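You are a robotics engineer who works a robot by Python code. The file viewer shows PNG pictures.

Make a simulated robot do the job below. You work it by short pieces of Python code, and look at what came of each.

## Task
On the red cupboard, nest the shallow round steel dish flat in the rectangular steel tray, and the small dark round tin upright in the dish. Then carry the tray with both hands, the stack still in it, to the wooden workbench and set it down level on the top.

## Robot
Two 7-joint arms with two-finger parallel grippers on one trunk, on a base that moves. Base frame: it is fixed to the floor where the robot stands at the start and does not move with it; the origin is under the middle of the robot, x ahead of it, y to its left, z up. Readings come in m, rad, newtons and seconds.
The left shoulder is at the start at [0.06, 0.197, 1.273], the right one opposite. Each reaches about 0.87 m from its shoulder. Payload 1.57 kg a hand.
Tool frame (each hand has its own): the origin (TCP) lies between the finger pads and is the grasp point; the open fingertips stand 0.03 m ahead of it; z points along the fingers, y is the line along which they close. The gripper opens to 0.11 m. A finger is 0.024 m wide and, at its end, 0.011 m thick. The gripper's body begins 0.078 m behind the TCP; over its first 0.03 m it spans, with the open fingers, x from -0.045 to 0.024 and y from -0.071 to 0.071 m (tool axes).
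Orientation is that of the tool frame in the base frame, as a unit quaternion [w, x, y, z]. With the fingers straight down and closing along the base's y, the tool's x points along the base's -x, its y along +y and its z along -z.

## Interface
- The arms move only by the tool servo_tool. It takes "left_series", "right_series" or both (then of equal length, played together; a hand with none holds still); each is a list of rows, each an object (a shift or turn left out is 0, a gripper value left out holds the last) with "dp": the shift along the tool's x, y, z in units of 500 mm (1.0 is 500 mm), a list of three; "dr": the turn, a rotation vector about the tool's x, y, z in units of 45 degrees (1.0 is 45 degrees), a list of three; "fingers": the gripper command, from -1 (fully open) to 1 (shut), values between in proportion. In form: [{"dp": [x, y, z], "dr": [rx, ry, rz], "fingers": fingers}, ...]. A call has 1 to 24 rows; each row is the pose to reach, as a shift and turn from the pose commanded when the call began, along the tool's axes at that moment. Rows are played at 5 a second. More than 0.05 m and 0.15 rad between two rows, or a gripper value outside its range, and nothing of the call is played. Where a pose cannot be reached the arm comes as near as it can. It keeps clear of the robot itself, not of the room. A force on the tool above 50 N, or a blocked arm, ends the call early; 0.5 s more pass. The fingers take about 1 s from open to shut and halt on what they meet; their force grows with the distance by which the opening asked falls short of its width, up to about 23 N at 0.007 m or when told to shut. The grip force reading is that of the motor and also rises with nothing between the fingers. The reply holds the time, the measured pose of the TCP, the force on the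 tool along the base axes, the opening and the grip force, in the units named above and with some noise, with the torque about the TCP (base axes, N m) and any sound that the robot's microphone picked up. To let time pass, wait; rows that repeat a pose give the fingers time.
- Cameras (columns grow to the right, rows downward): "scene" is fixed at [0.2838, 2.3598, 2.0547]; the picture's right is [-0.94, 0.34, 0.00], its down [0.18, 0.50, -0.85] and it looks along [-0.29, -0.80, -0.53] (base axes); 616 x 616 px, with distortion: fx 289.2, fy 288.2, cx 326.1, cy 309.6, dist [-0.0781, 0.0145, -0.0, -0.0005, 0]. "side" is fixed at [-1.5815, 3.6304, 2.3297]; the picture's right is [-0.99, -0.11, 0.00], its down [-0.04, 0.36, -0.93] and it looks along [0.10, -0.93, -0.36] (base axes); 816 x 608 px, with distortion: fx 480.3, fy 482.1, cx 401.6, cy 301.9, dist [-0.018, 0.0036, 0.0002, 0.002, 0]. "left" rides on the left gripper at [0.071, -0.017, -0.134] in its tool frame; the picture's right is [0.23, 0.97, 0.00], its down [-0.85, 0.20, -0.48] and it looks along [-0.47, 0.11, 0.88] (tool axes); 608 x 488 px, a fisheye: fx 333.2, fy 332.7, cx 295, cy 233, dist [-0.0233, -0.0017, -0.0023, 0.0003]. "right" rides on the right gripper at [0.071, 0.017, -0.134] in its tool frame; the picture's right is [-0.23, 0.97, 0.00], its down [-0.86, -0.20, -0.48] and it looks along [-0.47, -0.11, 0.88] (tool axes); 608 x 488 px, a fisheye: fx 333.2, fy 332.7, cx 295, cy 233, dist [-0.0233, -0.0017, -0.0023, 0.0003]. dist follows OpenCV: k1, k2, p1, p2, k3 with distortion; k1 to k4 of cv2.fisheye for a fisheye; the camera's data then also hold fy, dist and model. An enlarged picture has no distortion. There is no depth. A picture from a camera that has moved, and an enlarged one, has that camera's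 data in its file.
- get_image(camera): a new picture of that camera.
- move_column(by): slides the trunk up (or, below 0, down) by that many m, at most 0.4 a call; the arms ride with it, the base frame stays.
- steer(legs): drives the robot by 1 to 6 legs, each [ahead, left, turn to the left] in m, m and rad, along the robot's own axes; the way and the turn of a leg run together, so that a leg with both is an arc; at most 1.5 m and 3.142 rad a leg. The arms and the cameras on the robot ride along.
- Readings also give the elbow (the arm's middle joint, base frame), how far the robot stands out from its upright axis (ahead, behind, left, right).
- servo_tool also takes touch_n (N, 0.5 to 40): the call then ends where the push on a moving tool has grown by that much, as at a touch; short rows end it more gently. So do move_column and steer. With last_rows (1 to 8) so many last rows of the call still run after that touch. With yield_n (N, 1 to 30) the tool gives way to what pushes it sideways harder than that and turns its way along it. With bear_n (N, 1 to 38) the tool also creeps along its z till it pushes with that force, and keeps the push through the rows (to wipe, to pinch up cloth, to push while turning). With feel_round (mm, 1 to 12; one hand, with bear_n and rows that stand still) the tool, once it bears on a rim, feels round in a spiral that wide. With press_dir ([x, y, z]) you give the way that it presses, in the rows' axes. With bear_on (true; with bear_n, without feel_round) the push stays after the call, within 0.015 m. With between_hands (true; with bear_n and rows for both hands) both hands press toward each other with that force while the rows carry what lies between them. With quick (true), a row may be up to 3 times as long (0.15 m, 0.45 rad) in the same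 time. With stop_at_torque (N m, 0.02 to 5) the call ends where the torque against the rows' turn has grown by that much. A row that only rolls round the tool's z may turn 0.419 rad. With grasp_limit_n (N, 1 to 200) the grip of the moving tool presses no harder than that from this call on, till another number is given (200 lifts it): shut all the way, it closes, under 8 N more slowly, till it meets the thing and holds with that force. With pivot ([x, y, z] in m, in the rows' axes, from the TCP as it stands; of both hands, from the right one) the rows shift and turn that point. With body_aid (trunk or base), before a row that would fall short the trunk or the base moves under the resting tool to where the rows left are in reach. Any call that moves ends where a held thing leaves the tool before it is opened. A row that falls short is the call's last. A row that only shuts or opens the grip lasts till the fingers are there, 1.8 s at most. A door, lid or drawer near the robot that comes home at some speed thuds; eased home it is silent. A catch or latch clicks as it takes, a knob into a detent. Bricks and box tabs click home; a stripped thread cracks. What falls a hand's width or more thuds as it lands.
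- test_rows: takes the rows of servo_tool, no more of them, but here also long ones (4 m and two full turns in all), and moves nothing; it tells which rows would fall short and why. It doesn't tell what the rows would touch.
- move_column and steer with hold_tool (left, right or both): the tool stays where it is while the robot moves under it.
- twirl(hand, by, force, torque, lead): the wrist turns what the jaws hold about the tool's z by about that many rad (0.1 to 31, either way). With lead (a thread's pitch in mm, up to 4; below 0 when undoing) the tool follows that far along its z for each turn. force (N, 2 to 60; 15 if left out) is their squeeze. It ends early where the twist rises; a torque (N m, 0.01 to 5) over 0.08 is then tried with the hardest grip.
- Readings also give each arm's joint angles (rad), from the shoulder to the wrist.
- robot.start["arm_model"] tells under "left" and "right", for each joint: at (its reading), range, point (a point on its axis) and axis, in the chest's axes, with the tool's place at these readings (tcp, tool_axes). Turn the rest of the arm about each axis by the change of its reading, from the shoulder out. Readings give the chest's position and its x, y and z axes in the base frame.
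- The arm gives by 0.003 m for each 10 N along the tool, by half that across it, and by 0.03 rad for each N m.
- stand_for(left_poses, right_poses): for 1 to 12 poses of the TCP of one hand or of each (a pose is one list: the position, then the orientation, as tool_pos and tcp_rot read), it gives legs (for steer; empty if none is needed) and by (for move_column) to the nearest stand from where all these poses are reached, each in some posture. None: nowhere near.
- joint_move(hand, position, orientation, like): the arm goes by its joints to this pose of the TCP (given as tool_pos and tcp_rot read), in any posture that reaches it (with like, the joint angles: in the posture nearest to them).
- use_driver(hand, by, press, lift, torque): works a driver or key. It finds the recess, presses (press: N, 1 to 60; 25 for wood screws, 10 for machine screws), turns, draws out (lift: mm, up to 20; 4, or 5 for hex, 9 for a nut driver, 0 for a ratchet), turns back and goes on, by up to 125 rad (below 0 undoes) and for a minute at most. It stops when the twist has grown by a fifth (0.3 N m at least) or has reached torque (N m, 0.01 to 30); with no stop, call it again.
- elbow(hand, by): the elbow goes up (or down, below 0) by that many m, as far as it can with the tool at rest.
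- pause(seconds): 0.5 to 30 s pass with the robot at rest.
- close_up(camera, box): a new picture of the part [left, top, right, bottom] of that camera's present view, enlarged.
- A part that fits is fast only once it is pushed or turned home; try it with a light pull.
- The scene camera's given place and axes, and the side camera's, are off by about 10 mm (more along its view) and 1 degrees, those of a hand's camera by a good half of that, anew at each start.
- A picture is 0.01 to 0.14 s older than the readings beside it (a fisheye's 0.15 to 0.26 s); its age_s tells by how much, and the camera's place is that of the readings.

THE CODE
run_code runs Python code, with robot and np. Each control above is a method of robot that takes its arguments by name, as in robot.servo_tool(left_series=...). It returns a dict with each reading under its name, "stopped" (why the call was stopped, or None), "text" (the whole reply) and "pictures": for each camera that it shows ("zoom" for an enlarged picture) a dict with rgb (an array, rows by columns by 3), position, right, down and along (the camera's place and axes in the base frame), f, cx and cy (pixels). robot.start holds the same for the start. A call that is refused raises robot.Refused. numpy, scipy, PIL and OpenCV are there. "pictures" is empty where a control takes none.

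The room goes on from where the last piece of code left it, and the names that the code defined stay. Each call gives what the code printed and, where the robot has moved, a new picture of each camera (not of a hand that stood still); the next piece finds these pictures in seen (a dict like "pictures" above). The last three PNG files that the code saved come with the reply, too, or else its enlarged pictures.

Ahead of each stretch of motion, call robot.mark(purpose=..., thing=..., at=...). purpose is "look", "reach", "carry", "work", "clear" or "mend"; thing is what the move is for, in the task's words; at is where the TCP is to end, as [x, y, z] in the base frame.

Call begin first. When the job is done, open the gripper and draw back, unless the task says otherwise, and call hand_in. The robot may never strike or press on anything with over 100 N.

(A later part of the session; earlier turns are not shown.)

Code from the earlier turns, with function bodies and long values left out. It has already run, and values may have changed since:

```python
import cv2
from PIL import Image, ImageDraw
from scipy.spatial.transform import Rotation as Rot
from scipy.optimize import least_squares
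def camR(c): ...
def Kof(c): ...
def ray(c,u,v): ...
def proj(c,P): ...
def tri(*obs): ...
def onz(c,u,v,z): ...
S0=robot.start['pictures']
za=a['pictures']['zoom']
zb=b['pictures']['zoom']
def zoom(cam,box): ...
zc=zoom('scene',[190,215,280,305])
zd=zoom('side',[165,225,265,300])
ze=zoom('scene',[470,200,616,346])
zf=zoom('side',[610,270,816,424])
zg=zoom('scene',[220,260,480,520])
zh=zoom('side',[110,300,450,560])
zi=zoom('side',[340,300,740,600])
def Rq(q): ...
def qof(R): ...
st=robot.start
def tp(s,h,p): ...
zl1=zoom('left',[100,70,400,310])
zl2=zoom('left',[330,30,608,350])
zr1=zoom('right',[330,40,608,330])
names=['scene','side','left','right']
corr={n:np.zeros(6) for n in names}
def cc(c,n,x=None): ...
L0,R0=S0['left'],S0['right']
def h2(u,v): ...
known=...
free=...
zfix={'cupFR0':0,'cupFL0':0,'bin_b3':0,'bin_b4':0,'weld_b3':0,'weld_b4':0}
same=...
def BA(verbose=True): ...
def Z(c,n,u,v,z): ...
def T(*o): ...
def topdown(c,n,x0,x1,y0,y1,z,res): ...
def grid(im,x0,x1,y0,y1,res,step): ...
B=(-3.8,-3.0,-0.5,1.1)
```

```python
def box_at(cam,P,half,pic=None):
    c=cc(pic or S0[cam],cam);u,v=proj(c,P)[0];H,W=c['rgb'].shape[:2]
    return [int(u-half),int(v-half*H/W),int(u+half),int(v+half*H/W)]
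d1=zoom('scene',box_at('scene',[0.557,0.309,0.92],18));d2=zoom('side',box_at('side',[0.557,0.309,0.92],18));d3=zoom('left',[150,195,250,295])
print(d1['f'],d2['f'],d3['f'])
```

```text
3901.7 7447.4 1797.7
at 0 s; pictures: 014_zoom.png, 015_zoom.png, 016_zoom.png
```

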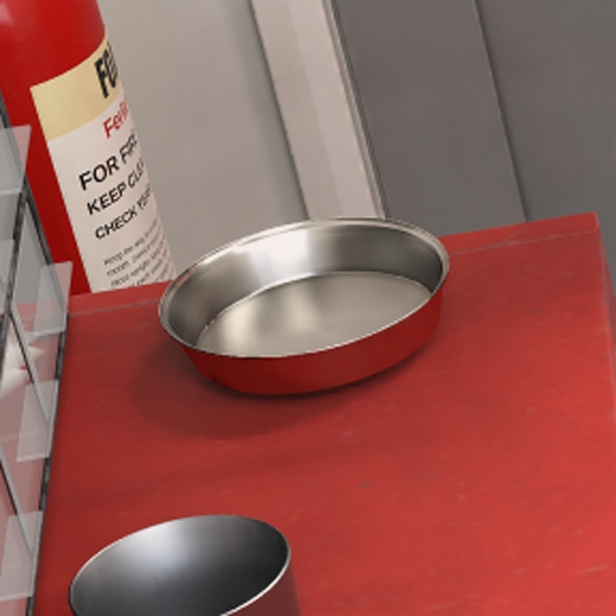

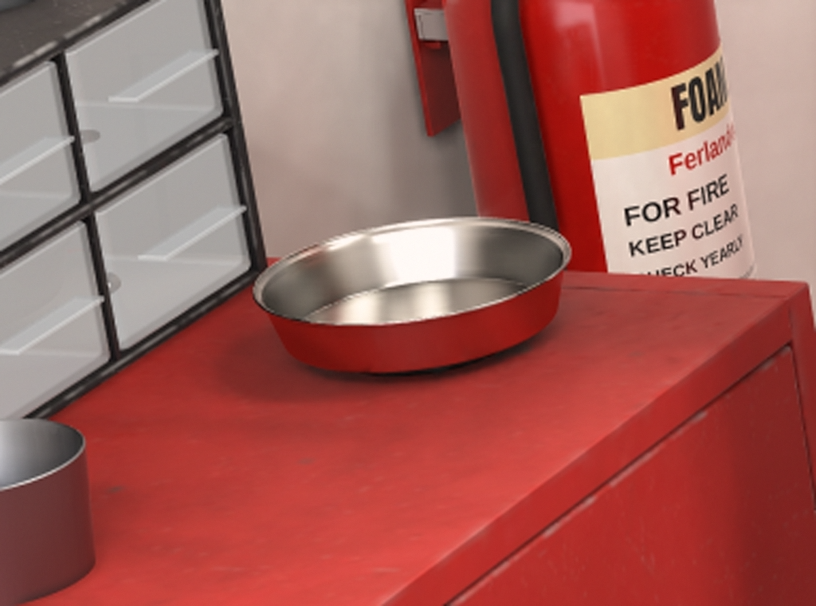

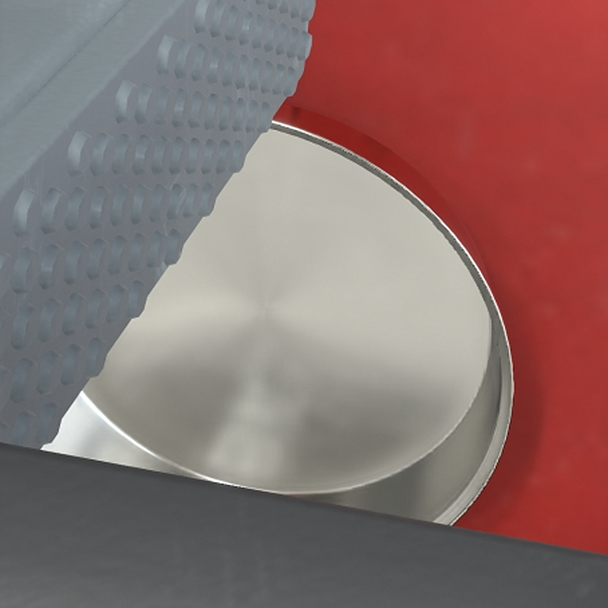

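```python
t1=zoom('scene',box_at('scene',[0.716,0.885,0.915],30));t2=zoom('side',box_at('side',[0.716,0.885,0.915],30));n1=zoom('scene',box_at('scene',[0.6035,0.611,0.93],18))
print(t1['f'],t2['f'],n1['f'])
```

```text
2730.1 6372.1 3901.7
at 0 s; pictures: 017_zoom.png, 018_zoom.png, 019_zoom.png
```

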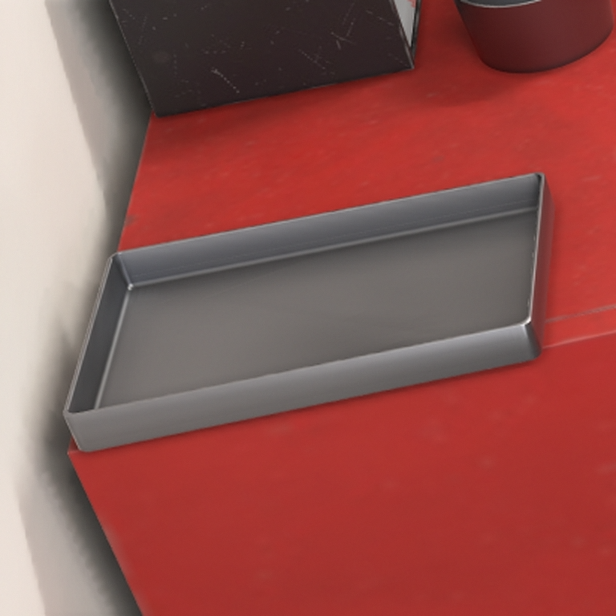

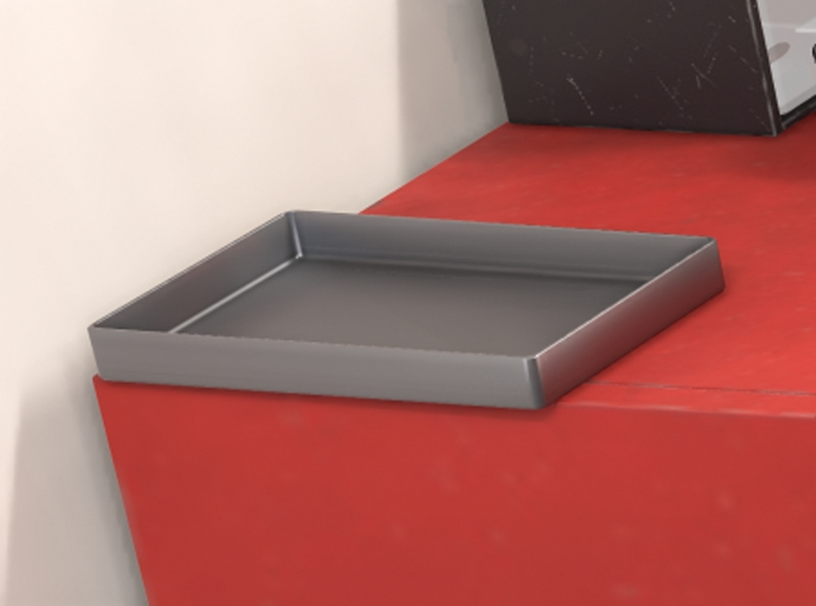

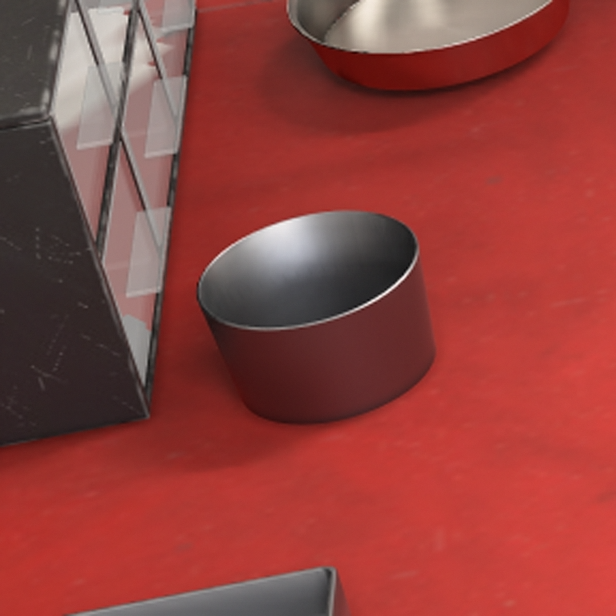

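```python
def fitcirc(obs,x0,fix=None):
    rs=[ray(cc(c,n),*p) for c,n,ps in obs for p in ps]
    def f(x):
        r=[np.hypot(*((o+d*(x[2]-o[2])/d[2])[:2]-x[:2]))-x[3] for o,d in rs]
        for i,v in (fix or {}).items(): r.append(100*(x[i]-v))
        return r
    s=least_squares(f,x0);return s.x,np.abs(s.fun).max()
print('dish rim',fitcirc([(d1,'scene',[(159,310),(450,265),(360,217),(250,358),(200,261),(410,316),(275,229),(330,347)]),(d2,'side',[(253,293),(572,252),(470,216),(340,326),(330,237),(500,301)]),(d3,'left',[(272,121),(400,183),(480,275),(514,385),(490,480),(455,523)])],[.557,.309,.94,.07]))
print('dish floor',fitcirc([(d1,'scene',[(350,271),(280,283),(220,315),(410,279)]),(d2,'side',[(460,278),(350,295),(510,281)]),(d3,'left',[(82,392),(170,466),(290,493),(400,472),(470,407),(490,340)])],[.557,.309,.91,.06]))
print('dish outer low',fitcirc([(d1,'scene',[(280,395),(350,384),(410,355),(230,389)]),(d2,'side',[(380,373),(450,365),(520,343),(320,368)])],[.557,.309,.91,.06],{0:.5574,1:.309}))
print('tin rim',fitcirc([(n1,'scene',[(197,292),(419,245),(350,210),(265,329),(240,239),(380,295)]),(zb,'side',[(377,354),(469,342),(432,333),(412,364)]),(L0,'left',[h2(745,598),h2(790,622),h2(700,611)]),(zr1,'right',[(528,497),(454,528),(510,488),(470,539)])],[.60,.61,.96,.05]))
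print('tin bot',fitcirc([(n1,'scene',[(305,423),(255,412),(380,407),(428,370)]),(zb,'side',[(420,407),(455,400),(395,403)])],[.60,.61,.9,.05],{2:.897}))
for k,p,q in [('fl',(530,322),(533,358)),('fr',(543,173),(717,238)),('br',(116,252),(291,210)),('bl',(64,412),(88,327)),('fl0',(536,360),(541,408)),('bl0',(79,450),(101,380)),('br_in',(130,288),(300,257))]:
    print(k,T((t1,'scene',*p),(t2,'side',*q)))
def fitrect(obs,x0,fix=None):
    rs=[(ray(cc(c,n),*p),s) for c,n,d in obs for s,ps in d.items() for p in ps]
    def f(x):
        r=[];c,s_=np.cos(x[3]),np.sin(x[3])
        for (o,d),s in rs:
            q=(o+d*(x[2]-o[2])/d[2])[:2]-x[:2];u=c*q[0]+s_*q[1];v=-s_*q[0]+c*q[1]
            r.append({'f':u+x[4]/2,'b':u-x[4]/2,'l':v-x[5]/2,'r':v+x[5]/2}[s])
        for i,v in (fix or {}).items(): r.append(100*(x[i]-v))
        return r
    s=least_squares(f,x0);return s.x,np.abs(s.fun).max()
trobs=[(t1,'scene',{'l':[(80,411),(300,368),(515,324)],'r':[(130,250),(330,212),(530,174)],'f':[(543,185),(531,310)],'b':[(111,260),(66,402)]}),(t2,'side',{'l':[(105,329),(520,357)],'r':[(305,211),(700,236)],'f':[(545,353),(710,242)],'b':[(95,323),(283,213)]})]
print(fitrect(trobs,[.716,.885,.927,0,.25,.15]))
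```

```text
dish rim (array([0.5567, 0.3086, 0.9394, 0.0753]), np.float64(0.002504461734305588))
dish floor (array([0.5565, 0.3093, 0.9109, 0.0632]), np.float64(0.0015466988597587147))
dish outer low (array([0.5574, 0.309 , 0.9075, 0.0622]), np.float64(0.00045527180650011684))
tin rim (array([0.6035, 0.6082, 0.9569, 0.0499]), np.float64(0.005046554835348077))
tin bot (array([0.6042, 0.6085, 0.897 , 0.0439]), np.float64(0.001903283226037944))
fl (array([0.5925, 0.9602, 0.9284]), [6.0364837808024935e-05, 6.036483780786267e-05])
fr (array([0.5911, 0.8137, 0.928 ]), [0.00020532033597395918, 0.0002053203359741143])
br (array([0.8354, 0.8102, 0.9289]), [0.0003434760586434521, 0.0003434760586435699])
bl (array([0.841 , 0.9534, 0.9281]), [0.0009474144956253768, 0.0009474144956251523])
fl0 (array([0.5958, 0.9592, 0.8989]), [0.0007117804262238394, 0.0007117804262238526])
bl0 (array([0.8428, 0.9517, 0.8971]), [0.0008454384705341402, 0.0008454384705342096])
br_in (array([0.8349, 0.8126, 0.9022]), [0.000149148583896812, 0.00014914858389680492])
(array([ 0.7158,  0.8833,  0.9277, -0.0146,  0.2481,  0.1465]), np.float64(0.0015985982195972914))
at 0 s; pictures: none, as the robot has not moved
```

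```python
b1=zoom('scene',[240,315,325,400]);b2=zoom('scene',[280,335,322,377]);b3=zoom('left',[110,0,290,110])
```

```text
at 0 s; pictures: 020_zoom.png, 021_zoom.png, 022_zoom.png
```

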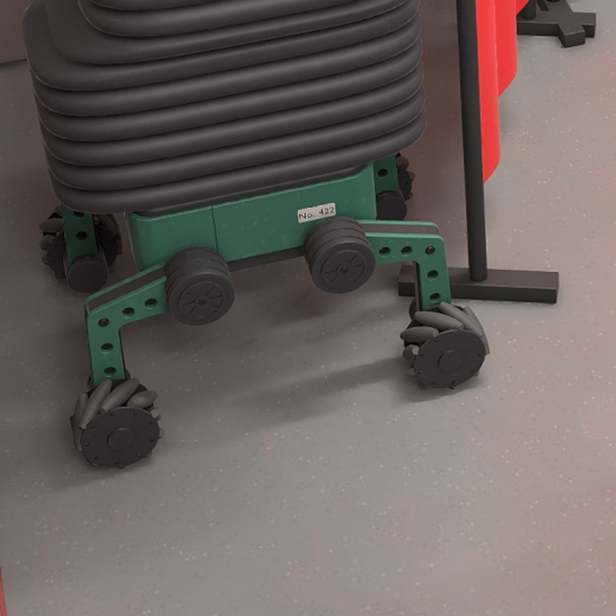

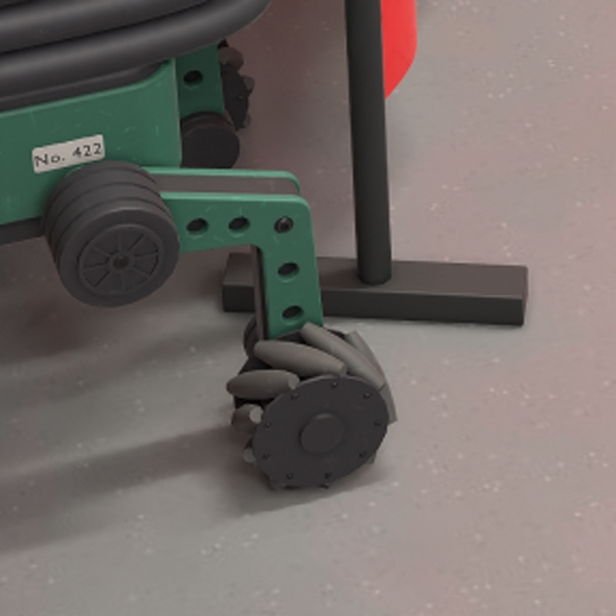

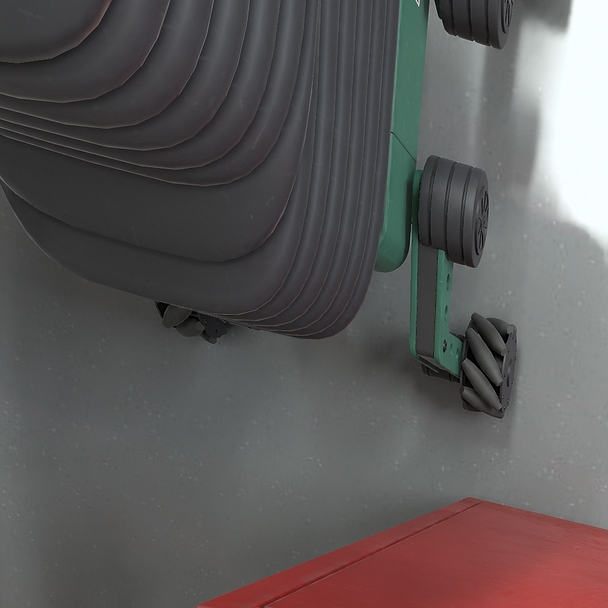

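```python
print('foot bottom',Z(b2,'scene',223,311,0),Z(b2,'scene',524,325,0))
for z in (0.025,0.03): print('foot top',z,[Z(b2,'scene',*p,z) for p in [(222,283),(228,254),(528,266),(528,297)]],'post',Z(b2,'scene',375,274,z),Z(b2,'scene',359,274,z),Z(b2,'scene',391,274,z))
print('FL hub',T((b1,'scene',120,439),(b3,'left',511,379)))
for z in (0.05,0.055,0.06):
    print(z,'FL',Z(b1,'scene',120,439,z),'RL',Z(b2,'scene',322,434,z),'FR inner',Z(b1,'scene',87,273,z),'RR inner',Z(b2,'scene',207,146,z))
def ony(c,n,u,v,y):
    o,d=ray(cc(c,n),u,v);return o+d*(y-o[1])/d[1]
print([ony(b2,'scene',*p,0.25) for p in [(252,448),(390,418),(322,434),(335,377),(300,489)]])
print([ony(b2,'scene',*p,0.22) for p in [(227,388),(398,410),(308,323)]])
print([ony(b2,'scene',*p,-0.21) for p in [(254,85)]])
print('bellows',[ony(b1,'scene',*p,0.13) for p in [(426,125),(52,190),(418,30),(32,80)]])
b4=zoom('right',[190,0,380,130]);b5=zoom('scene',[225,215,335,375]);b6=zoom('side',[215,230,335,390])
```

```text
foot bottom [-0.2083  0.0122  0.    ] [-0.4294  0.1074  0.    ]
foot top 0.025 [array([-0.21  ,  0.0079,  0.025 ]), array([-0.2232, -0.025 ,  0.025 ]), array([-0.4457,  0.0685,  0.025 ]), array([-0.4341,  0.1042,  0.025 ])] post [-0.3277  0.0375  0.025 ] [-0.3156  0.0333  0.025 ] [-0.3397  0.0417  0.025 ]
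foot top 0.03 [array([-0.2088,  0.0137,  0.03  ]), array([-0.222 , -0.0191,  0.03  ]), array([-0.4439,  0.0741,  0.03  ]), array([-0.4323,  0.1098,  0.03  ])] post [-0.3262  0.0432  0.03  ] [-0.3142  0.039   0.03  ] [-0.3382  0.0474  0.03  ]
FL hub (array([0.2337, 0.2413, 0.0605]), [0.003286674761441227, 0.0032866747614412307])
0.05 FL [0.2302 0.23   0.05  ] RL [-0.2321  0.2289  0.05  ] FR inner [ 0.2291 -0.1337  0.05  ] RR inner [-0.2347 -0.1342  0.05  ]
0.055 FL [0.2303 0.2353 0.055 ] RL [-0.2308  0.2342  0.055 ] FR inner [ 0.2292 -0.1275  0.055 ] RR inner [-0.2334 -0.1279  0.055 ]
0.06 FL [0.2304 0.2406 0.06  ] RL [-0.2296  0.2395  0.06  ] FR inner [ 0.2294 -0.1212  0.06  ] RR inner [-0.2321 -0.1217  0.06  ]
[array([-0.1739,  0.25  ,  0.0723]), array([-0.2794,  0.25  ,  0.0698]), array([-0.2271,  0.25  ,  0.0698]), array([-0.2391,  0.25  ,  0.1219]), array([-0.2081,  0.25  ,  0.021 ])]
[array([-0.1646,  0.22  ,  0.1079]), array([-0.2937,  0.22  ,  0.0477]), array([-0.2281,  0.22  ,  0.1522])]
[array([-0.2938, -0.21  ,  0.0428])]
bellows [array([-0.2392,  0.13  ,  0.3919]), array([0.2595, 0.13  , 0.408 ]), array([-0.2357,  0.13  ,  0.5484]), array([0.26  , 0.13  , 0.5815])]
at 0 s; pictures: 023_zoom.png, 024_zoom.png, 025_zoom.png
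```

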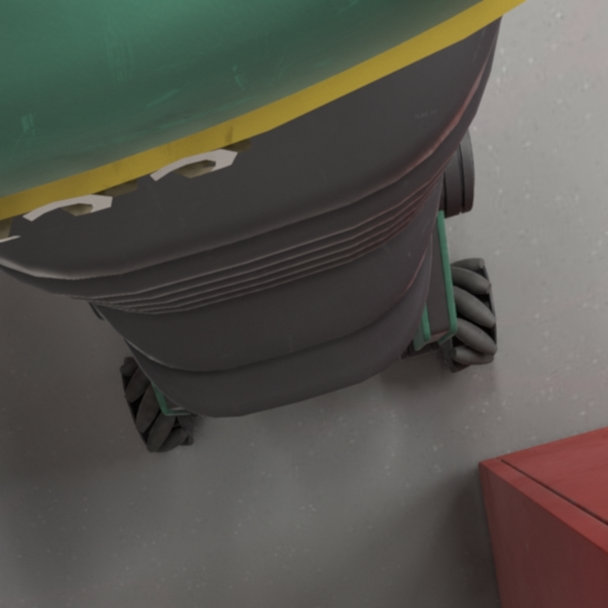

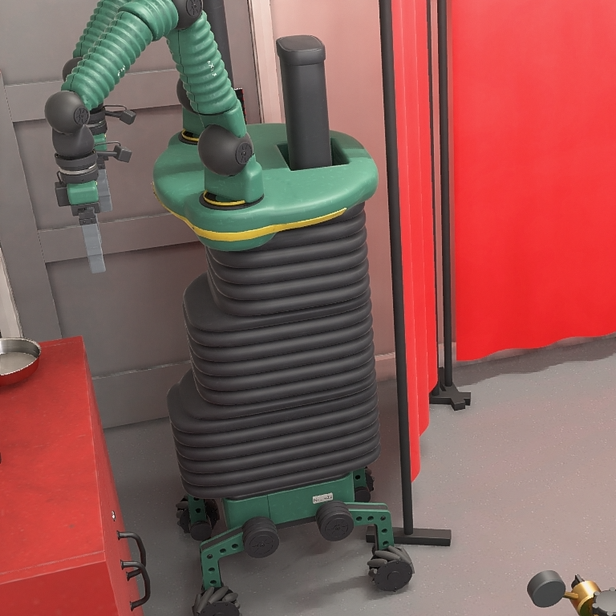

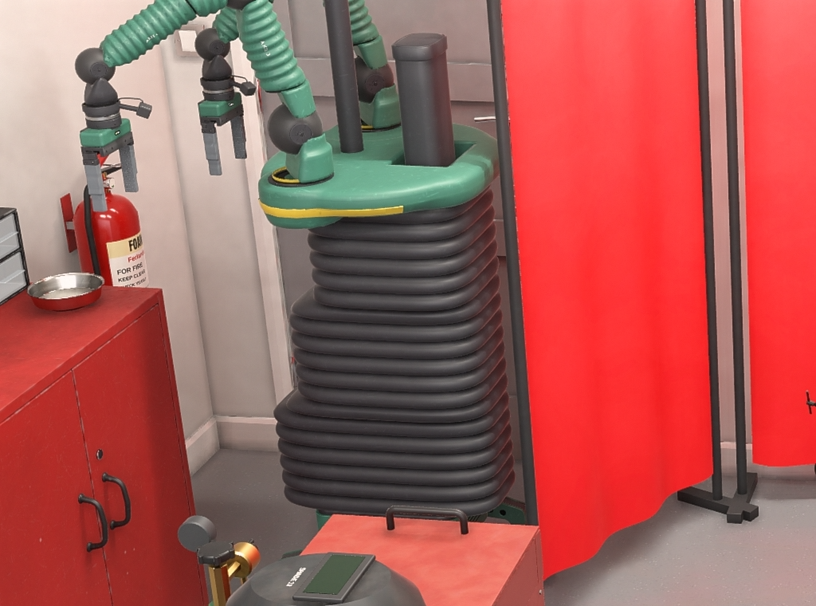

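```python
def rect(x0,x1,y0,y1): return np.array([[x0,y0],[x1,y0],[x1,y1],[x0,y1]])
wheels=[rect(sx*.23-.06,sx*.23+.06,sy*.21-.033,sy*.21+.033) for sx in(1,-1) for sy in(1,-1)]+[rect(sx*.23-.035,sx*.23+.035,sy*.15-.03,sy*.15+.03) for sx in(-1,) for sy in(1,-1)]
body=np.array([[-.27,-.1],[-.2,-.18],[.2,-.18],[.265,-.11],[.265,.11],[.2,.18],[-.2,.18],[-.27,.1]])
foot=np.array([[-.208,.012],[-.431,.108],[-.445,.072],[-.222,-.024]])
post=rect(-.341,-.313,.026,.054);cup=np.array([[.407,.197],[.85,.197],[.85,.945],[.400,.945]]);handles=rect(.355,.41,.52,.62);binr=rect(-.04,.275,1.135,1.445)
def pdist(A,B):
    # A: (n,k,2) B:(m,2) ccw ; signed-ish distance via separating axes
    def sep(A,B):
        e=np.roll(A,-1,1)-A;nrm=np.stack([e[...,1],-e[...,0]],-1);nrm/=np.linalg.norm(nrm,axis=-1,keepdims=True)
        return np.einsum('nkd,nkmd->nkm',nrm,B[:,None]-A[:,:,None]).min(2).max(1)
    B=np.broadcast_to(B,(len(A),)+B.shape);return np.maximum(sep(A,B),sep(B,A))
def path(legs,p0=(0,0,0),twist=True,n=25):
    p=np.array(p0,float);out=[]
    for a,l,t in legs:
        h0=p[2]
        for i in range(n):
            h=p[2]+t/n/2 if twist else h0
            p=p+np.array([a*np.cos(h)-l*np.sin(h),a*np.sin(h)+l*np.cos(h),t])/n;out.append(p)
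    return np.array(out)
def place(poly,ps):
    c,s=np.cos(ps[:,2])[:,None],np.sin(ps[:,2])[:,None]
    return np.stack([ps[:,:1]+c*poly[:,0]-s*poly[:,1],ps[:,1:2]+s*poly[:,0]+c*poly[:,1]],-1)
def clear(ps):
    W=[place(w,ps) for w in wheels];Bd=place(body,ps)
    return {'foot':min(pdist(w,foot).min() for w in W[2:]),'cup':min(pdist(w,cup).min() for w in W[:2]),'post':pdist(Bd,post).min(),'handles':pdist(Bd,handles).min(),'bin':pdist(W[0],binr).min()}
def leg_to(p,q):
    t=q[2]-p[2];d=np.array(q[:2])-np.array(p[:2]);h=p[2]+t/2;k=1 if abs(t)<1e-6 else (t/2)/np.sin(t/2)
    return [float(k*(d[0]*np.cos(h)+d[1]*np.sin(h))),float(k*(-d[0]*np.sin(h)+d[1]*np.cos(h))),float(t)]
def legs_via(ws): return [leg_to(a,b) for a,b in zip(ws[:-1],ws[1:])]
from scipy.optimize import differential_evolution
p0=st['robot x, y, heading'];goal=[0.06,0.80,0]
def cost(x):
    c=clear(path(legs_via([p0,x[:3],x[3:],goal]),p0,n=12));c['post']+=0.02
    return -min(c.values())+0.01*(abs(x[2])+abs(x[5]))
s=differential_evolution(cost,[(0,.15),(-.02,.2),(0,.5),(0,.15),(.15,.6),(-.1,.4)],maxiter=40,popsize=12,seed=0)
print(s.x);lg=legs_via([p0,s.x[:3],s.x[3:],goal]);print(lg,clear(path(lg,p0)),clear(path(lg,p0,False)),path(lg,p0,False)[-1])
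```

```text
[ 0.1264  0.162   0.2183  0.0383  0.5263 -0.0681]
[[0.14450743220587892, 0.14897203316679022, 0.2202618595342181], [-0.06076190869879023, 0.37114237331507705, -0.28634311099760157], [0.012376548742139754, 0.2743758592566972, 0.06808125146338345]] {'foot': np.float64(0.02836171825111013), 'cup': np.float64(0.029543909233007135), 'post': np.float64(0.047521956067745515), 'handles': np.float64(0.03452524421657083), 'bin': np.float64(0.09199739574821808)} {'foot': np.float64(0.028102515907722447), 'cup': np.float64(0.01656120314486483), 'post': np.float64(0.047548037500756674), 'handles': np.float64(0.044644228543094806), 'bin': np.float64(0.12263884221405608)} [0.0352 0.7694 0.    ]
at 0 s; pictures: none, as the robot has not moved
```

```python
AM=st['arm_model']
def fk(h,q):
    m=AM[h];R=np.eye(3);t=np.zeros(3);pts=[]
    for i in range(7):
        p=np.array(m['point'][i]);pts.append(R@p+t)
        Ri=Rot.from_rotvec(np.array(m['axis'][i])*(q[i]-m['at'][i])).as_matrix()
        t=R@(p-Ri@p)+t;R=R@Ri
    return R@np.array(m['tcp'])+t,Rot.from_matrix(R@np.array(m['tool_axes']).T),pts
def ik(h,p,R,q0):
    lo,hi=np.array(AM[h]['range']).T
    def f(q):
        a,b,_=fk(h,q);return np.r_[(a-p)*100,(b*R.inv()).as_rotvec()*30,(q-q0)*0.05]
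    s=least_squares(f,np.clip(q0,lo+1e-3,hi-1e-3),bounds=(lo,hi));return s.x,np.linalg.norm(s.fun[:3])/100
DOWN=Rot.from_matrix(np.diag([-1.,1,-1]))
def ori(pitch=0,yaw=0,roll=0,head=0):
    # yaw about the fingers, then pitch the fingers forward, roll about x, heading
    return Rot.from_euler('z',head,degrees=True)*Rot.from_euler('x',roll,degrees=True)*Rot.from_euler('y',-pitch,degrees=True)*Rot.from_euler('z',yaw,degrees=True)*DOWN
print(ori(25).as_matrix())
ch=np.array([0.062,0.822,1.2708])
KR=[([.481,.309,.945],ori(18,90)),([.48,.40,1.06],ori(18,90)),([.63,.884,1.03],ori(18,90)),([.63,.884,.948],ori(18,90)),([.60,.608,.955],ori(25)),([.70,.884,.97],ori(25)),([.622,.811,.935],ori(28))]
KL=[([.797,.955,1.0],ori(28)),([.797,.955,.935],ori(28))]
for h,K in(('right',KR),('left',KL)):
    q=np.array(AM[h]['at'])
    for p,R in K:
        q,e=ik(h,np.array(p)-ch,R,q);print(h,p,q,round(e,4),fk(h,q)[2][3]+ch)
d=np.array([.06,.82,0])
print(robot.stand_for(right_poses=[list(np.array(p)-d)+qof(R) for p,R in KR])['text'])
print(robot.stand_for(left_poses=[list(np.array(p)-d)+qof(R) for p,R in KL[1:]],right_poses=[list(np.array(p)-d)+qof(R) for p,R in KR[-1:]])['text'])
def row(s,h,p,R,f=None):
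    R0=Rq(s[h+'_tcp_rot']);p0=np.array(s[h+'_tool_pos'])
    r={'dp':(R0.inv().apply(np.array(p)-p0)/0.5).tolist(),'dr':((R0.inv()*R).as_rotvec()/(np.pi/4)).tolist()}
    if f is not None:r['fingers']=float(f)
    return r
print(robot.test_rows(left_series=[row(st,'left',np.array(KL[1][0])-d,KL[1][1])],right_series=[row(st,'right',np.array(KR[-1][0])-d,KR[-1][1])])['text'])
goal=[.06,.82,0]
for w1,w2 in [([.12,.15,.2],[.06,.45,0]),([.115,.14,.2],[.07,.36,0]),([.11,.13,.16],[.075,.34,0]),([.118,.15,.2],[.08,.33,0])]:
    lg=legs_via([p0,w1,w2,goal]);print(np.array(lg).round(3).tolist(),{k:round(v,3) for k,v in clear(path(lg,p0)).items()},{k:round(v,3) for k,v in clear(path(lg[:1],p0,False)).items()})
```

```text
[[-0.9063  0.      0.4226]
 [ 0.      1.      0.    ]
 [-0.4226  0.     -0.9063]]
right [0.481, 0.309, 0.945] [ 1.3188  1.0079  0.6141  1.8264 -0.8627  0.3273 -1.7631] 0.0 [0.2094 0.3586 1.4125]
right [0.48, 0.4, 1.06] [ 1.3685  0.6203  0.8323  2.1313 -0.6999  0.3887 -1.6365] 0.0 [0.186  0.4321 1.5103]
right [0.63, 0.884, 1.03] [-0.1609  0.9496  0.5859  1.4726 -0.9805  0.7522 -0.3817] 0.0 [0.3833 0.6855 1.4287]
right [0.63, 0.884, 0.948] [-0.228   1.1093  0.4816  1.4265 -1.084   0.6277 -0.2777] 0.0 [0.401  0.705  1.3822]
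right [0.6, 0.608, 0.955] [-0.0005  0.8143 -0.0466  2.0218 -0.3212 -0.1361  0.3036] 0.0 [0.3703 0.6213 1.4593]
right [0.7, 0.884, 0.97] [-0.5755  1.1198 -0.1303  1.2137 -0.2394  0.4464  0.7376] 0.0 [0.3701 0.7795 1.3758]
right [0.622, 0.811, 0.935] [-0.7057  1.0001 -0.3186  1.7692 -0.1902 -0.0198  0.7766] 0.0 [0.3402 0.7957 1.4115]
left [0.797, 0.955, 1.0] [-0.1874  1.1422 -0.15    1.0745  0.1472  0.4487  0.0416] 0.0 [0.4131 0.9672 1.3696]
left [0.797, 0.955, 0.935] [-0.1795  1.2951 -0.1419  0.9911  0.1532  0.3787  0.046 ] 0.0 [0.4246 0.9673 1.3232]
legs: [[0.0, 0.0, 0.262]]
by: 0.0
legs: [[0.075, 0.0, 0.0]]
by: -0.1
every row is in reach
[[0.136, 0.139, 0.202], [-0.03, 0.305, -0.2], [0.0, 0.37, 0.0]] {'foot': np.float64(0.029), 'cup': np.float64(0.029), 'post': np.float64(0.047), 'handles': np.float64(0.028), 'bin': np.float64(0.072)} {'foot': np.float64(0.057), 'cup': np.float64(0.021), 'post': np.float64(0.047), 'handles': np.float64(0.17), 'bin': np.float64(0.707)}
[[0.13, 0.129, 0.202], [-0.023, 0.224, -0.2], [-0.01, 0.46, 0.0]] {'foot': np.float64(0.018), 'cup': np.float64(0.04), 'post': np.float64(0.047), 'handles': np.float64(0.021), 'bin': np.float64(0.072)} {'foot': np.float64(0.06), 'cup': np.float64(0.028), 'post': np.float64(0.047), 'handles': np.float64(0.181), 'bin': np.float64(0.715)}
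[[0.121, 0.122, 0.162], [-0.018, 0.212, -0.16], [-0.015, 0.48, 0.0]] {'foot': np.float64(0.013), 'cup': np.float64(0.037), 'post': np.float64(0.047), 'handles': np.float64(0.017), 'bin': np.float64(0.072)} {'foot': np.float64(0.055), 'cup': np.float64(0.027), 'post': np.float64(0.047), 'handles': np.float64(0.19), 'bin': np.float64(0.734)}
[[0.134, 0.139, 0.202], [-0.02, 0.183, -0.2], [-0.02, 0.49, 0.0]] {'foot': np.float64(0.019), 'cup': np.float64(0.033), 'post': np.float64(0.047), 'handles': np.float64(0.013), 'bin': np.float64(0.072)} {'foot': np.float64(0.056), 'cup': np.float64(0.023), 'post': np.float64(0.047), 'handles': np.float64(0.171), 'bin': np.float64(0.706)}
at 0 s; pictures: scene, side
```

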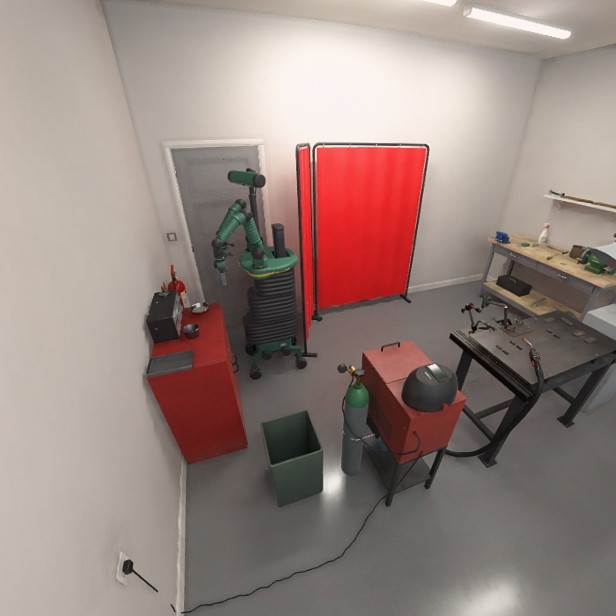

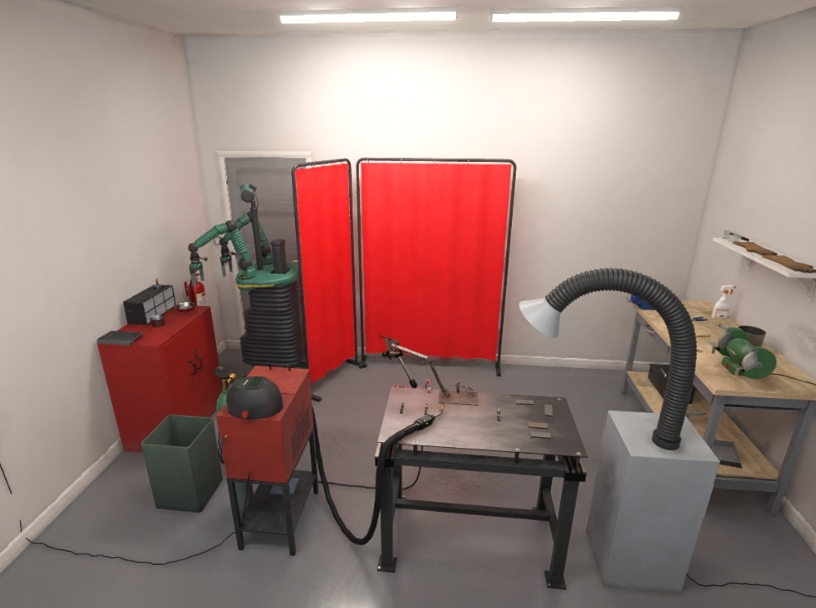

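```python
def show(r,keys=None):
    for k,v in r.items():
        if k in('text','pictures','arm_model','chest axes'):continue
        if keys is None or any(x in k for x in keys): print(k,':',v)
robot.mark(purpose='reach',thing='shallow round steel dish',at=[0.481,0.309,0.945])
S=robot.steer(legs=[[0.132,0.137,0.20]])
print(S['text'])
S1=S
b1=zoom('scene',[215,315,325,425])
```

```text
clock: 2.2
left_tool_pos: [0.3648, 0.6441, 1.2084]
left_tcp_rot: [0.0, -0.103, 0.995, -0.002]
left_contact_force: [0.0, -1.1, 0.1]
left_torque: [0.0, -0.02, -0.01]
left_grip_width: 0.1101
left_gripper_force: 0.1
left_joint angles: [0.649, 0.133, -0.051, 1.958, 0.009, 1.052, -0.705]
left_elbow: [0.1896, 0.4158, 1.5766]
right_tool_pos: [0.4221, 0.2362, 1.152]
right_tcp_rot: [-0.001, -0.104, 0.995, -0.002]
right_contact_force: [0.1, -0.8, -0.4]
right_torque: [0.01, -0.03, -0.02]
right_grip_width: 0.1104
right_gripper_force: 0.0
right_joint angles: [-0.654, 0.131, 0.059, 2.173, -0.012, 0.84, 0.719]
right_elbow: [0.2691, 0.0292, 1.5778]
trunk travel left (down, up): [-0.768, 0.222]
robot x, y, heading: [0.1232, 0.1546, 0.203]
stands out: [0.393, 0.323, 0.504, 0.303]
chest position: [0.1222, 0.1553, 1.2721]
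chest axes: [[0.9786, 0.2057, -0.0011], [-0.2057, 0.9786, -0.0025], [0.0006, 0.0027, 1.0]]
at 2 s; pictures: scene, right, left, side, 031_zoom.png
```

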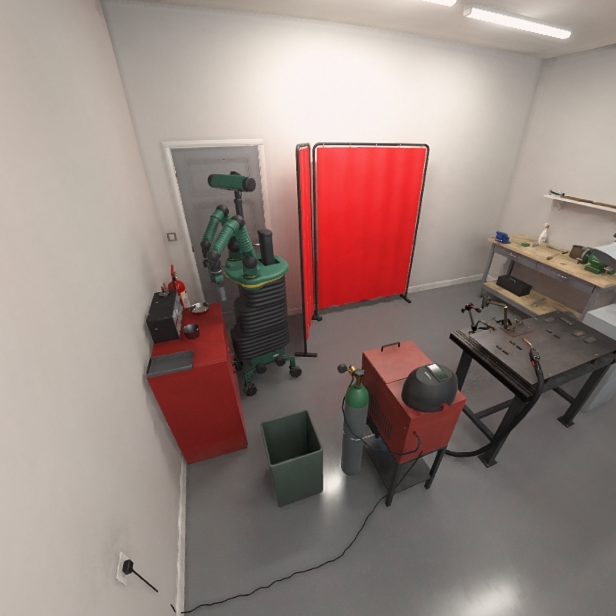

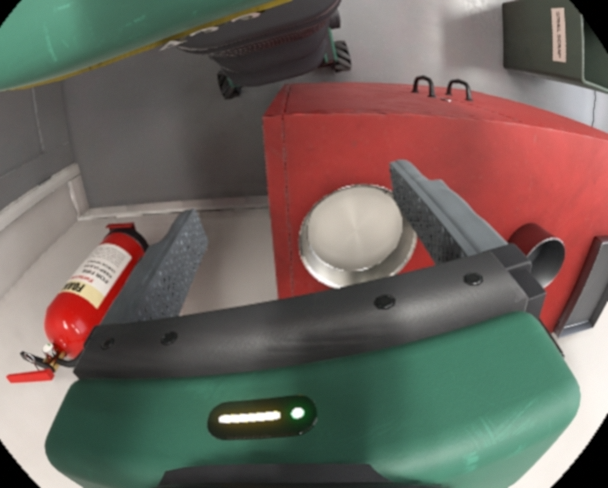

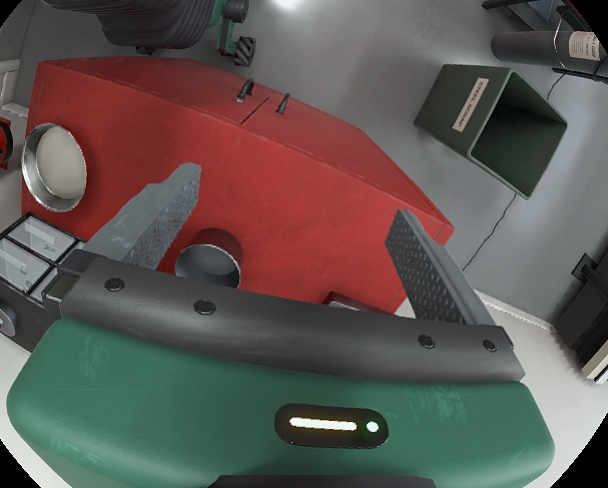

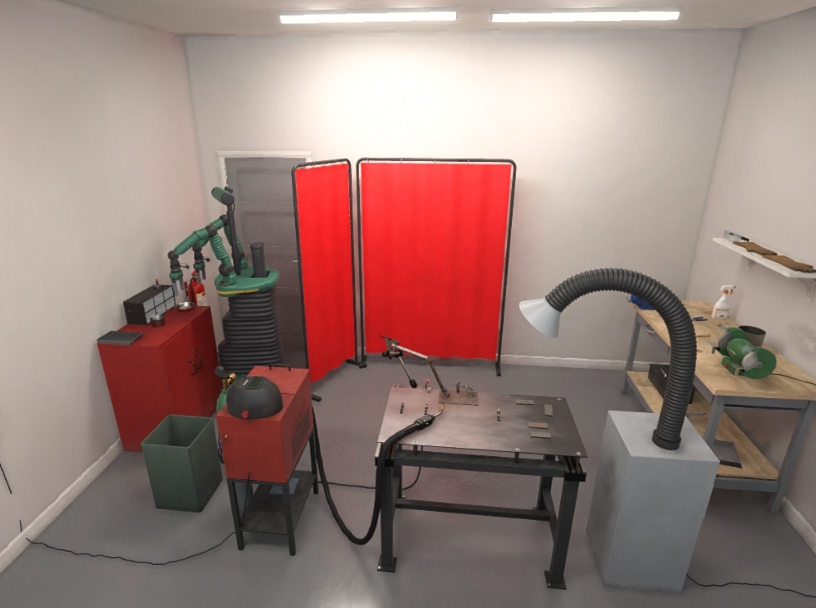

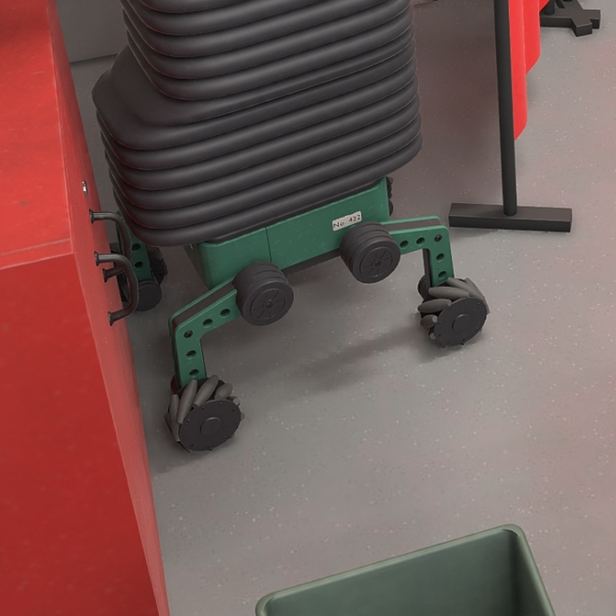

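```python
P1=dict(seen)
e1=zoom('right',[280,165,440,305]);e2=zoom('left',[5,110,115,225]);e3=zoom('left',[160,215,260,305])
print('handle',T((za,'scene',579,470),(zh,'side',217,160)),T((P1['left'],'left',289,94),(P1['right'],'right',458,80)))
```

```text
handle (array([0.3559, 0.6156, 0.5488]), [0.0016535800544857726, 0.0016535800544860764]) (array([0.3587, 0.6208, 0.5346]), [0.0011395290616552016, 0.001139529061655016])
at 2 s; pictures: 033_zoom.png, 034_zoom.png, 035_zoom.png
```

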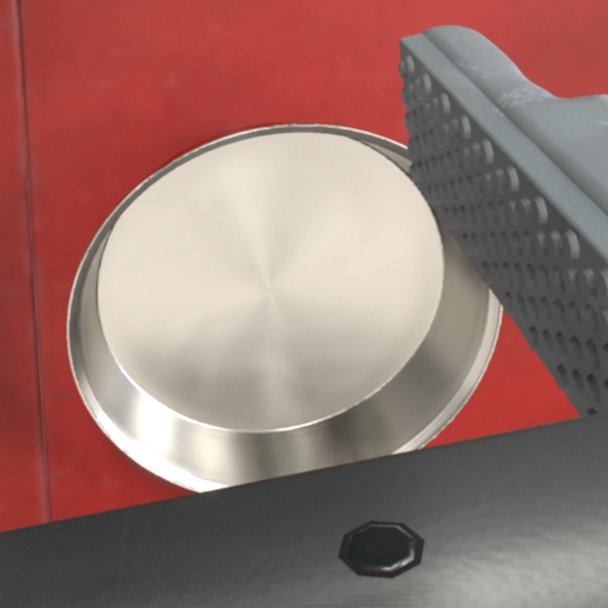

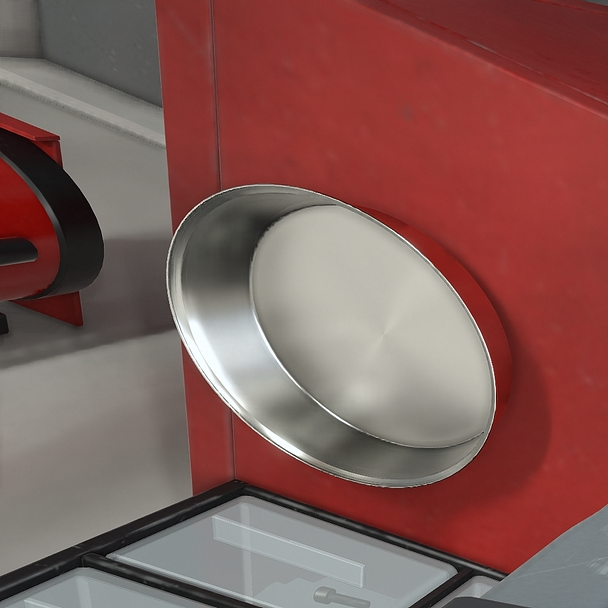

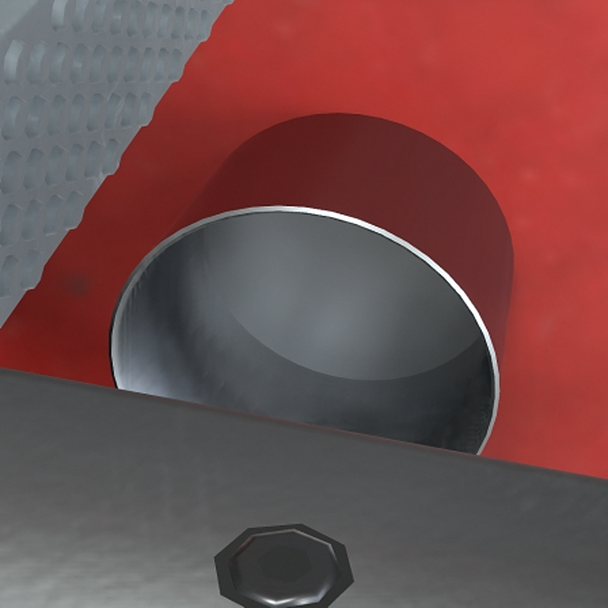

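```python
o1=(e1,'right',[(67,330),(100,230),(180,158),(300,124),(390,141),(502,310),(470,396),(425,447),(190,490),(100,428)])
o2=(e2,'left',[(166,280),(190,213),(260,184),(360,210),(450,285),(496,395),(470,462),(400,488),(300,460),(210,385)])
print(fitcirc([o1,o2],[.557,.309,.94,.07]),fitcirc([o1],[.557,.309,.94,.07],{2:.9394}),fitcirc([o2],[.557,.309,.94,.07],{2:.9394}))
print('centre',T((e1,'right',270,291),(e2,'left',386,336),(d3,'left',265,309)))
print('floor',fitcirc([(e1,'right',[(98,295),(130,380),(255,432),(380,388),(443,260)]),(e2,'left',[(250,280),(290,375),(350,425),(430,447),(290,212)])],[.557,.309,.91,.06]))
o3=(e3,'left',[(110,350),(140,262),(210,217),(285,206),(400,237),(475,310),(499,390),(483,450)])
print('tin',fitcirc([o3],[.6,.6,.957,.05],{2:.957}),fitcirc([(e3,'left',[(340,113),(260,134),(430,138),(490,192),(513,255)])],[.6,.6,.897,.05],{2:.897}))
p=S['robot x, y, heading'];lg=legs_via([p,[.056,.46,0],[.06,.82,0]]);print(lg,clear(path(lg,p)))
S=robot.steer(legs=lg);print(S['text']);S2=S
```

```text
(array([0.5569, 0.3099, 0.9385, 0.0749]), np.float64(0.000653045575760916)) (array([0.5561, 0.3097, 0.9394, 0.0745]), np.float64(0.0004602508445821357)) (array([0.5565, 0.3106, 0.9394, 0.0748]), np.float64(0.00032379295017899434))
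centre (array([0.5578, 0.3099, 0.9079]), [0.0005315749545868915, 0.0005764829227882035, 0.0010386088708796031])
floor (array([0.5567, 0.3097, 0.9095, 0.0632]), np.float64(0.0003222645080766251))
tin (array([0.6043, 0.6124, 0.957 , 0.0499]), np.float64(0.0003469669497963429)) (array([0.6042, 0.6124, 0.897 , 0.0446]), np.float64(0.0002644300096718427))
[[-0.0359709709473708, 0.31117130993046194, -0.203], [0.003999999999999997, 0.35999999999999993, 0.0]] {'foot': np.float64(0.029871366365507974), 'cup': np.float64(0.026445312308557276), 'post': np.float64(0.1585275116968161), 'handles': np.float64(0.029756633747786948), 'bin': np.float64(0.0719991609831474)}
clock: 6.9
left_tool_pos: [0.3947, 1.2537, 1.2081]
left_tcp_rot: [-0.001, -0.001, 1.0, -0.002]
left_contact_force: [0.0, 0.2, 0.5]
left_torque: [0.02, 0.03, -0.04]
left_grip_width: 0.1101
left_gripper_force: 0.1
left_joint angles: [0.651, 0.134, -0.052, 1.957, 0.009, 1.052, -0.705]
left_elbow: [0.1779, 1.0658, 1.5751]
right_tool_pos: [0.3678, 0.8397, 1.1514]
right_tcp_rot: [-0.001, -0.001, 1.0, -0.002]
right_contact_force: [-0.3, -0.8, 0.3]
right_torque: [-0.05, 0.02, 0.03]
right_grip_width: 0.1104
right_gripper_force: 0.1
right_joint angles: [-0.654, 0.131, 0.059, 2.171, -0.012, 0.84, 0.721]
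right_elbow: [0.1772, 0.6717, 1.5771]
trunk travel left (down, up): [-0.768, 0.222]
robot x, y, heading: [0.0575, 0.8156, 0.003]
stands out: [0.393, 0.318, 0.504, 0.298]
chest position: [0.0586, 0.8221, 1.2728]
chest axes: [[1.0, 0.0014, -0.0014], [-0.0014, 1.0, -0.0024], [0.0014, 0.0024, 1.0]]
at 7 s; pictures: scene, right, left, side
```

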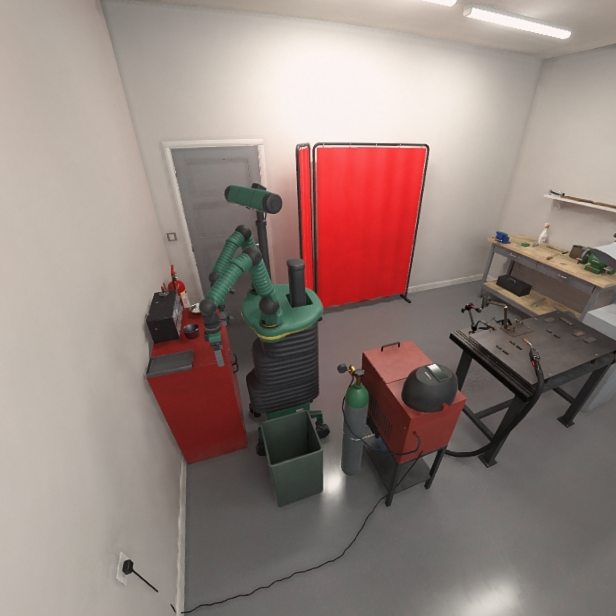

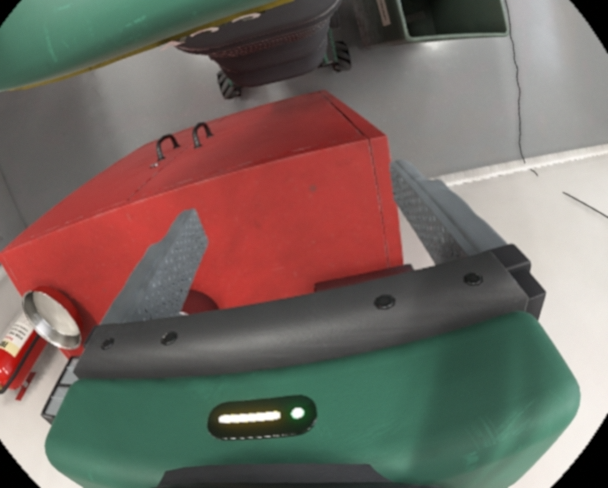

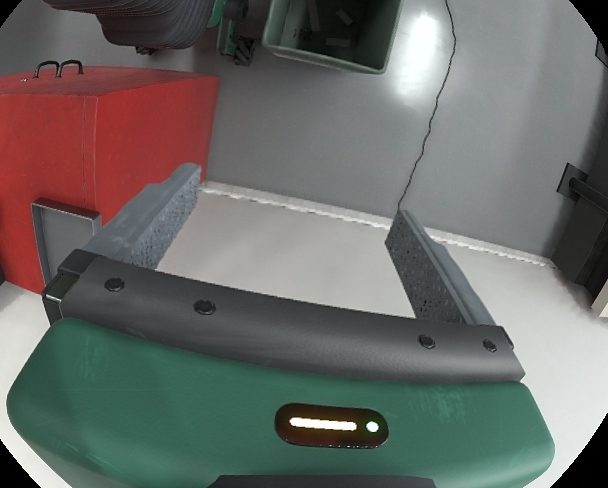

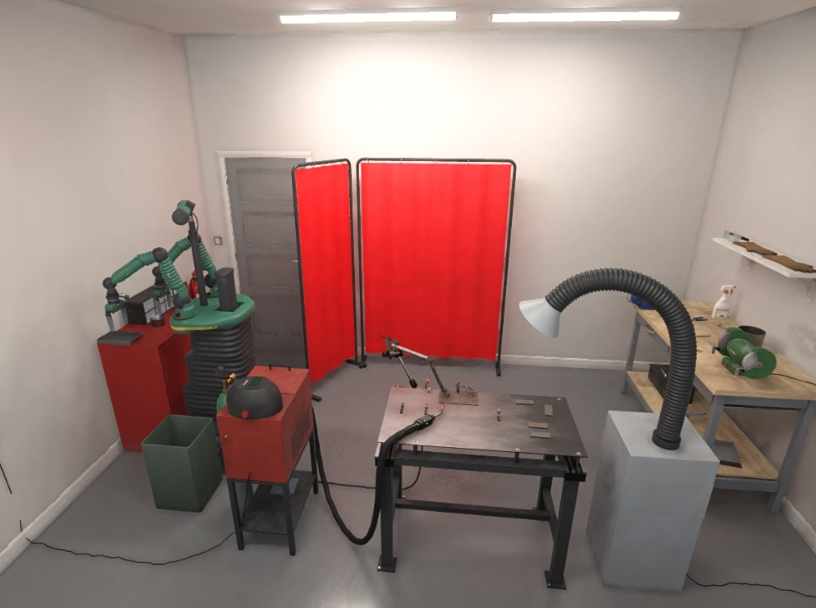

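```python
from scipy.spatial.transform import Slerp
from scipy.special import comb
P2=dict(seen)
def fing(w): return float(np.clip(1-2*w/0.11,-1,1))
def bez(C,u):
    C=np.array(C,float);n=len(C)-1
    return sum(comb(n,i)*np.outer(u**i*(1-u)**(n-i),C[i]) for i in range(n+1))
def ease(n,a=0.25,b=0.3):
    t=(np.arange(n)+.5)/n;v=np.minimum(1,np.minimum(t/a+.15,(1-t)/b+.1));return np.cumsum(v)/v.sum()
def curve(s,h,ctrl,R1,n,w=None,wspan=(0,.8),rspan=(0,.9)):
    C=[s[h+'_tool_pos']]+list(ctrl);u=np.linspace(0,1,400);B=bez(C,u);L=np.r_[0,np.cumsum(np.linalg.norm(np.diff(B,axis=0),axis=1))]
    e=ease(n);Ps=bez(C,np.interp(e*L[-1],L,u));R0=Rq(s[h+'_tcp_rot'])
    rv=(R0.inv()*R1).as_rotvec();out=[];w0=s[h+'_grip_width']
    for p,x in zip(Ps,e):
        k=np.clip((x-rspan[0])/(rspan[1]-rspan[0]),0,1);f=None
        if w is not None:
            kk=np.clip((x-wspan[0])/(wspan[1]-wspan[0]),0,1)
            if kk>0:f=fing(w0+(w-w0)*kk)
        out.append(row(s,h,p,R0*Rot.from_rotvec(rv*k),f))
    return out
def steps(rows):
    dp=np.array([[0,0,0]]+[r['dp'] for r in rows])*.5;dr=np.array([[0,0,0]]+[r['dr'] for r in rows])*np.pi/4
    return round(np.linalg.norm(np.diff(dp,axis=0),axis=1).max(),4),round(np.linalg.norm(np.diff(dr,axis=0),axis=1).max(),3)
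Rd=ori(17,90);gd=np.array([0.4817,0.310,0.9457]);zd_=Rd.apply([0,0,1]);pre=gd-0.055*zd_
rows=curve(S,'right',[[.44,.6,1.15],pre-0.12*zd_+[0,0.02,0],pre],Rd,19,w=0.03)
print(steps(rows));t=robot.test_rows(right_series=rows)['text'];print(t)
if t.startswith('every row'):
    robot.mark(purpose='reach',thing='shallow round steel dish',at=gd.tolist())
    S=robot.servo_tool(right_series=rows);show(S,['stopped','right','chest','trunk']);print(pre,qof(Rd))
```

```text
(np.float64(0.0393), np.float64(0.118))
every row is in reach
stopped : None
right_tool_pos : [0.4664, 0.3091, 1.0007]
right_tcp_rot : [0.105, -0.699, 0.7, -0.102]
right_contact_force : [-0.8, 0.4, -0.4]
right_torque : [-0.02, 0.01, 0.0]
right_grip_width : 0.0295
right_gripper_force : 0.1
right_joint angles : [0.97, 0.724, 0.148, 1.895, 0.372, 0.36, -2.775]
right_elbow : [0.2515, 0.4354, 1.4844]
right joints allow a turn about the tool's z of : [6.283, -1.396]
trunk travel left (down, up) : [-0.768, 0.222]
chest position : [0.0594, 0.8185, 1.2723]
[0.4656 0.31   0.9983] [0.10451703693293803, -0.6993398236842793, 0.6993398236842794, -0.10451703693293801]
at 12 s; pictures: scene, right, left, side
```

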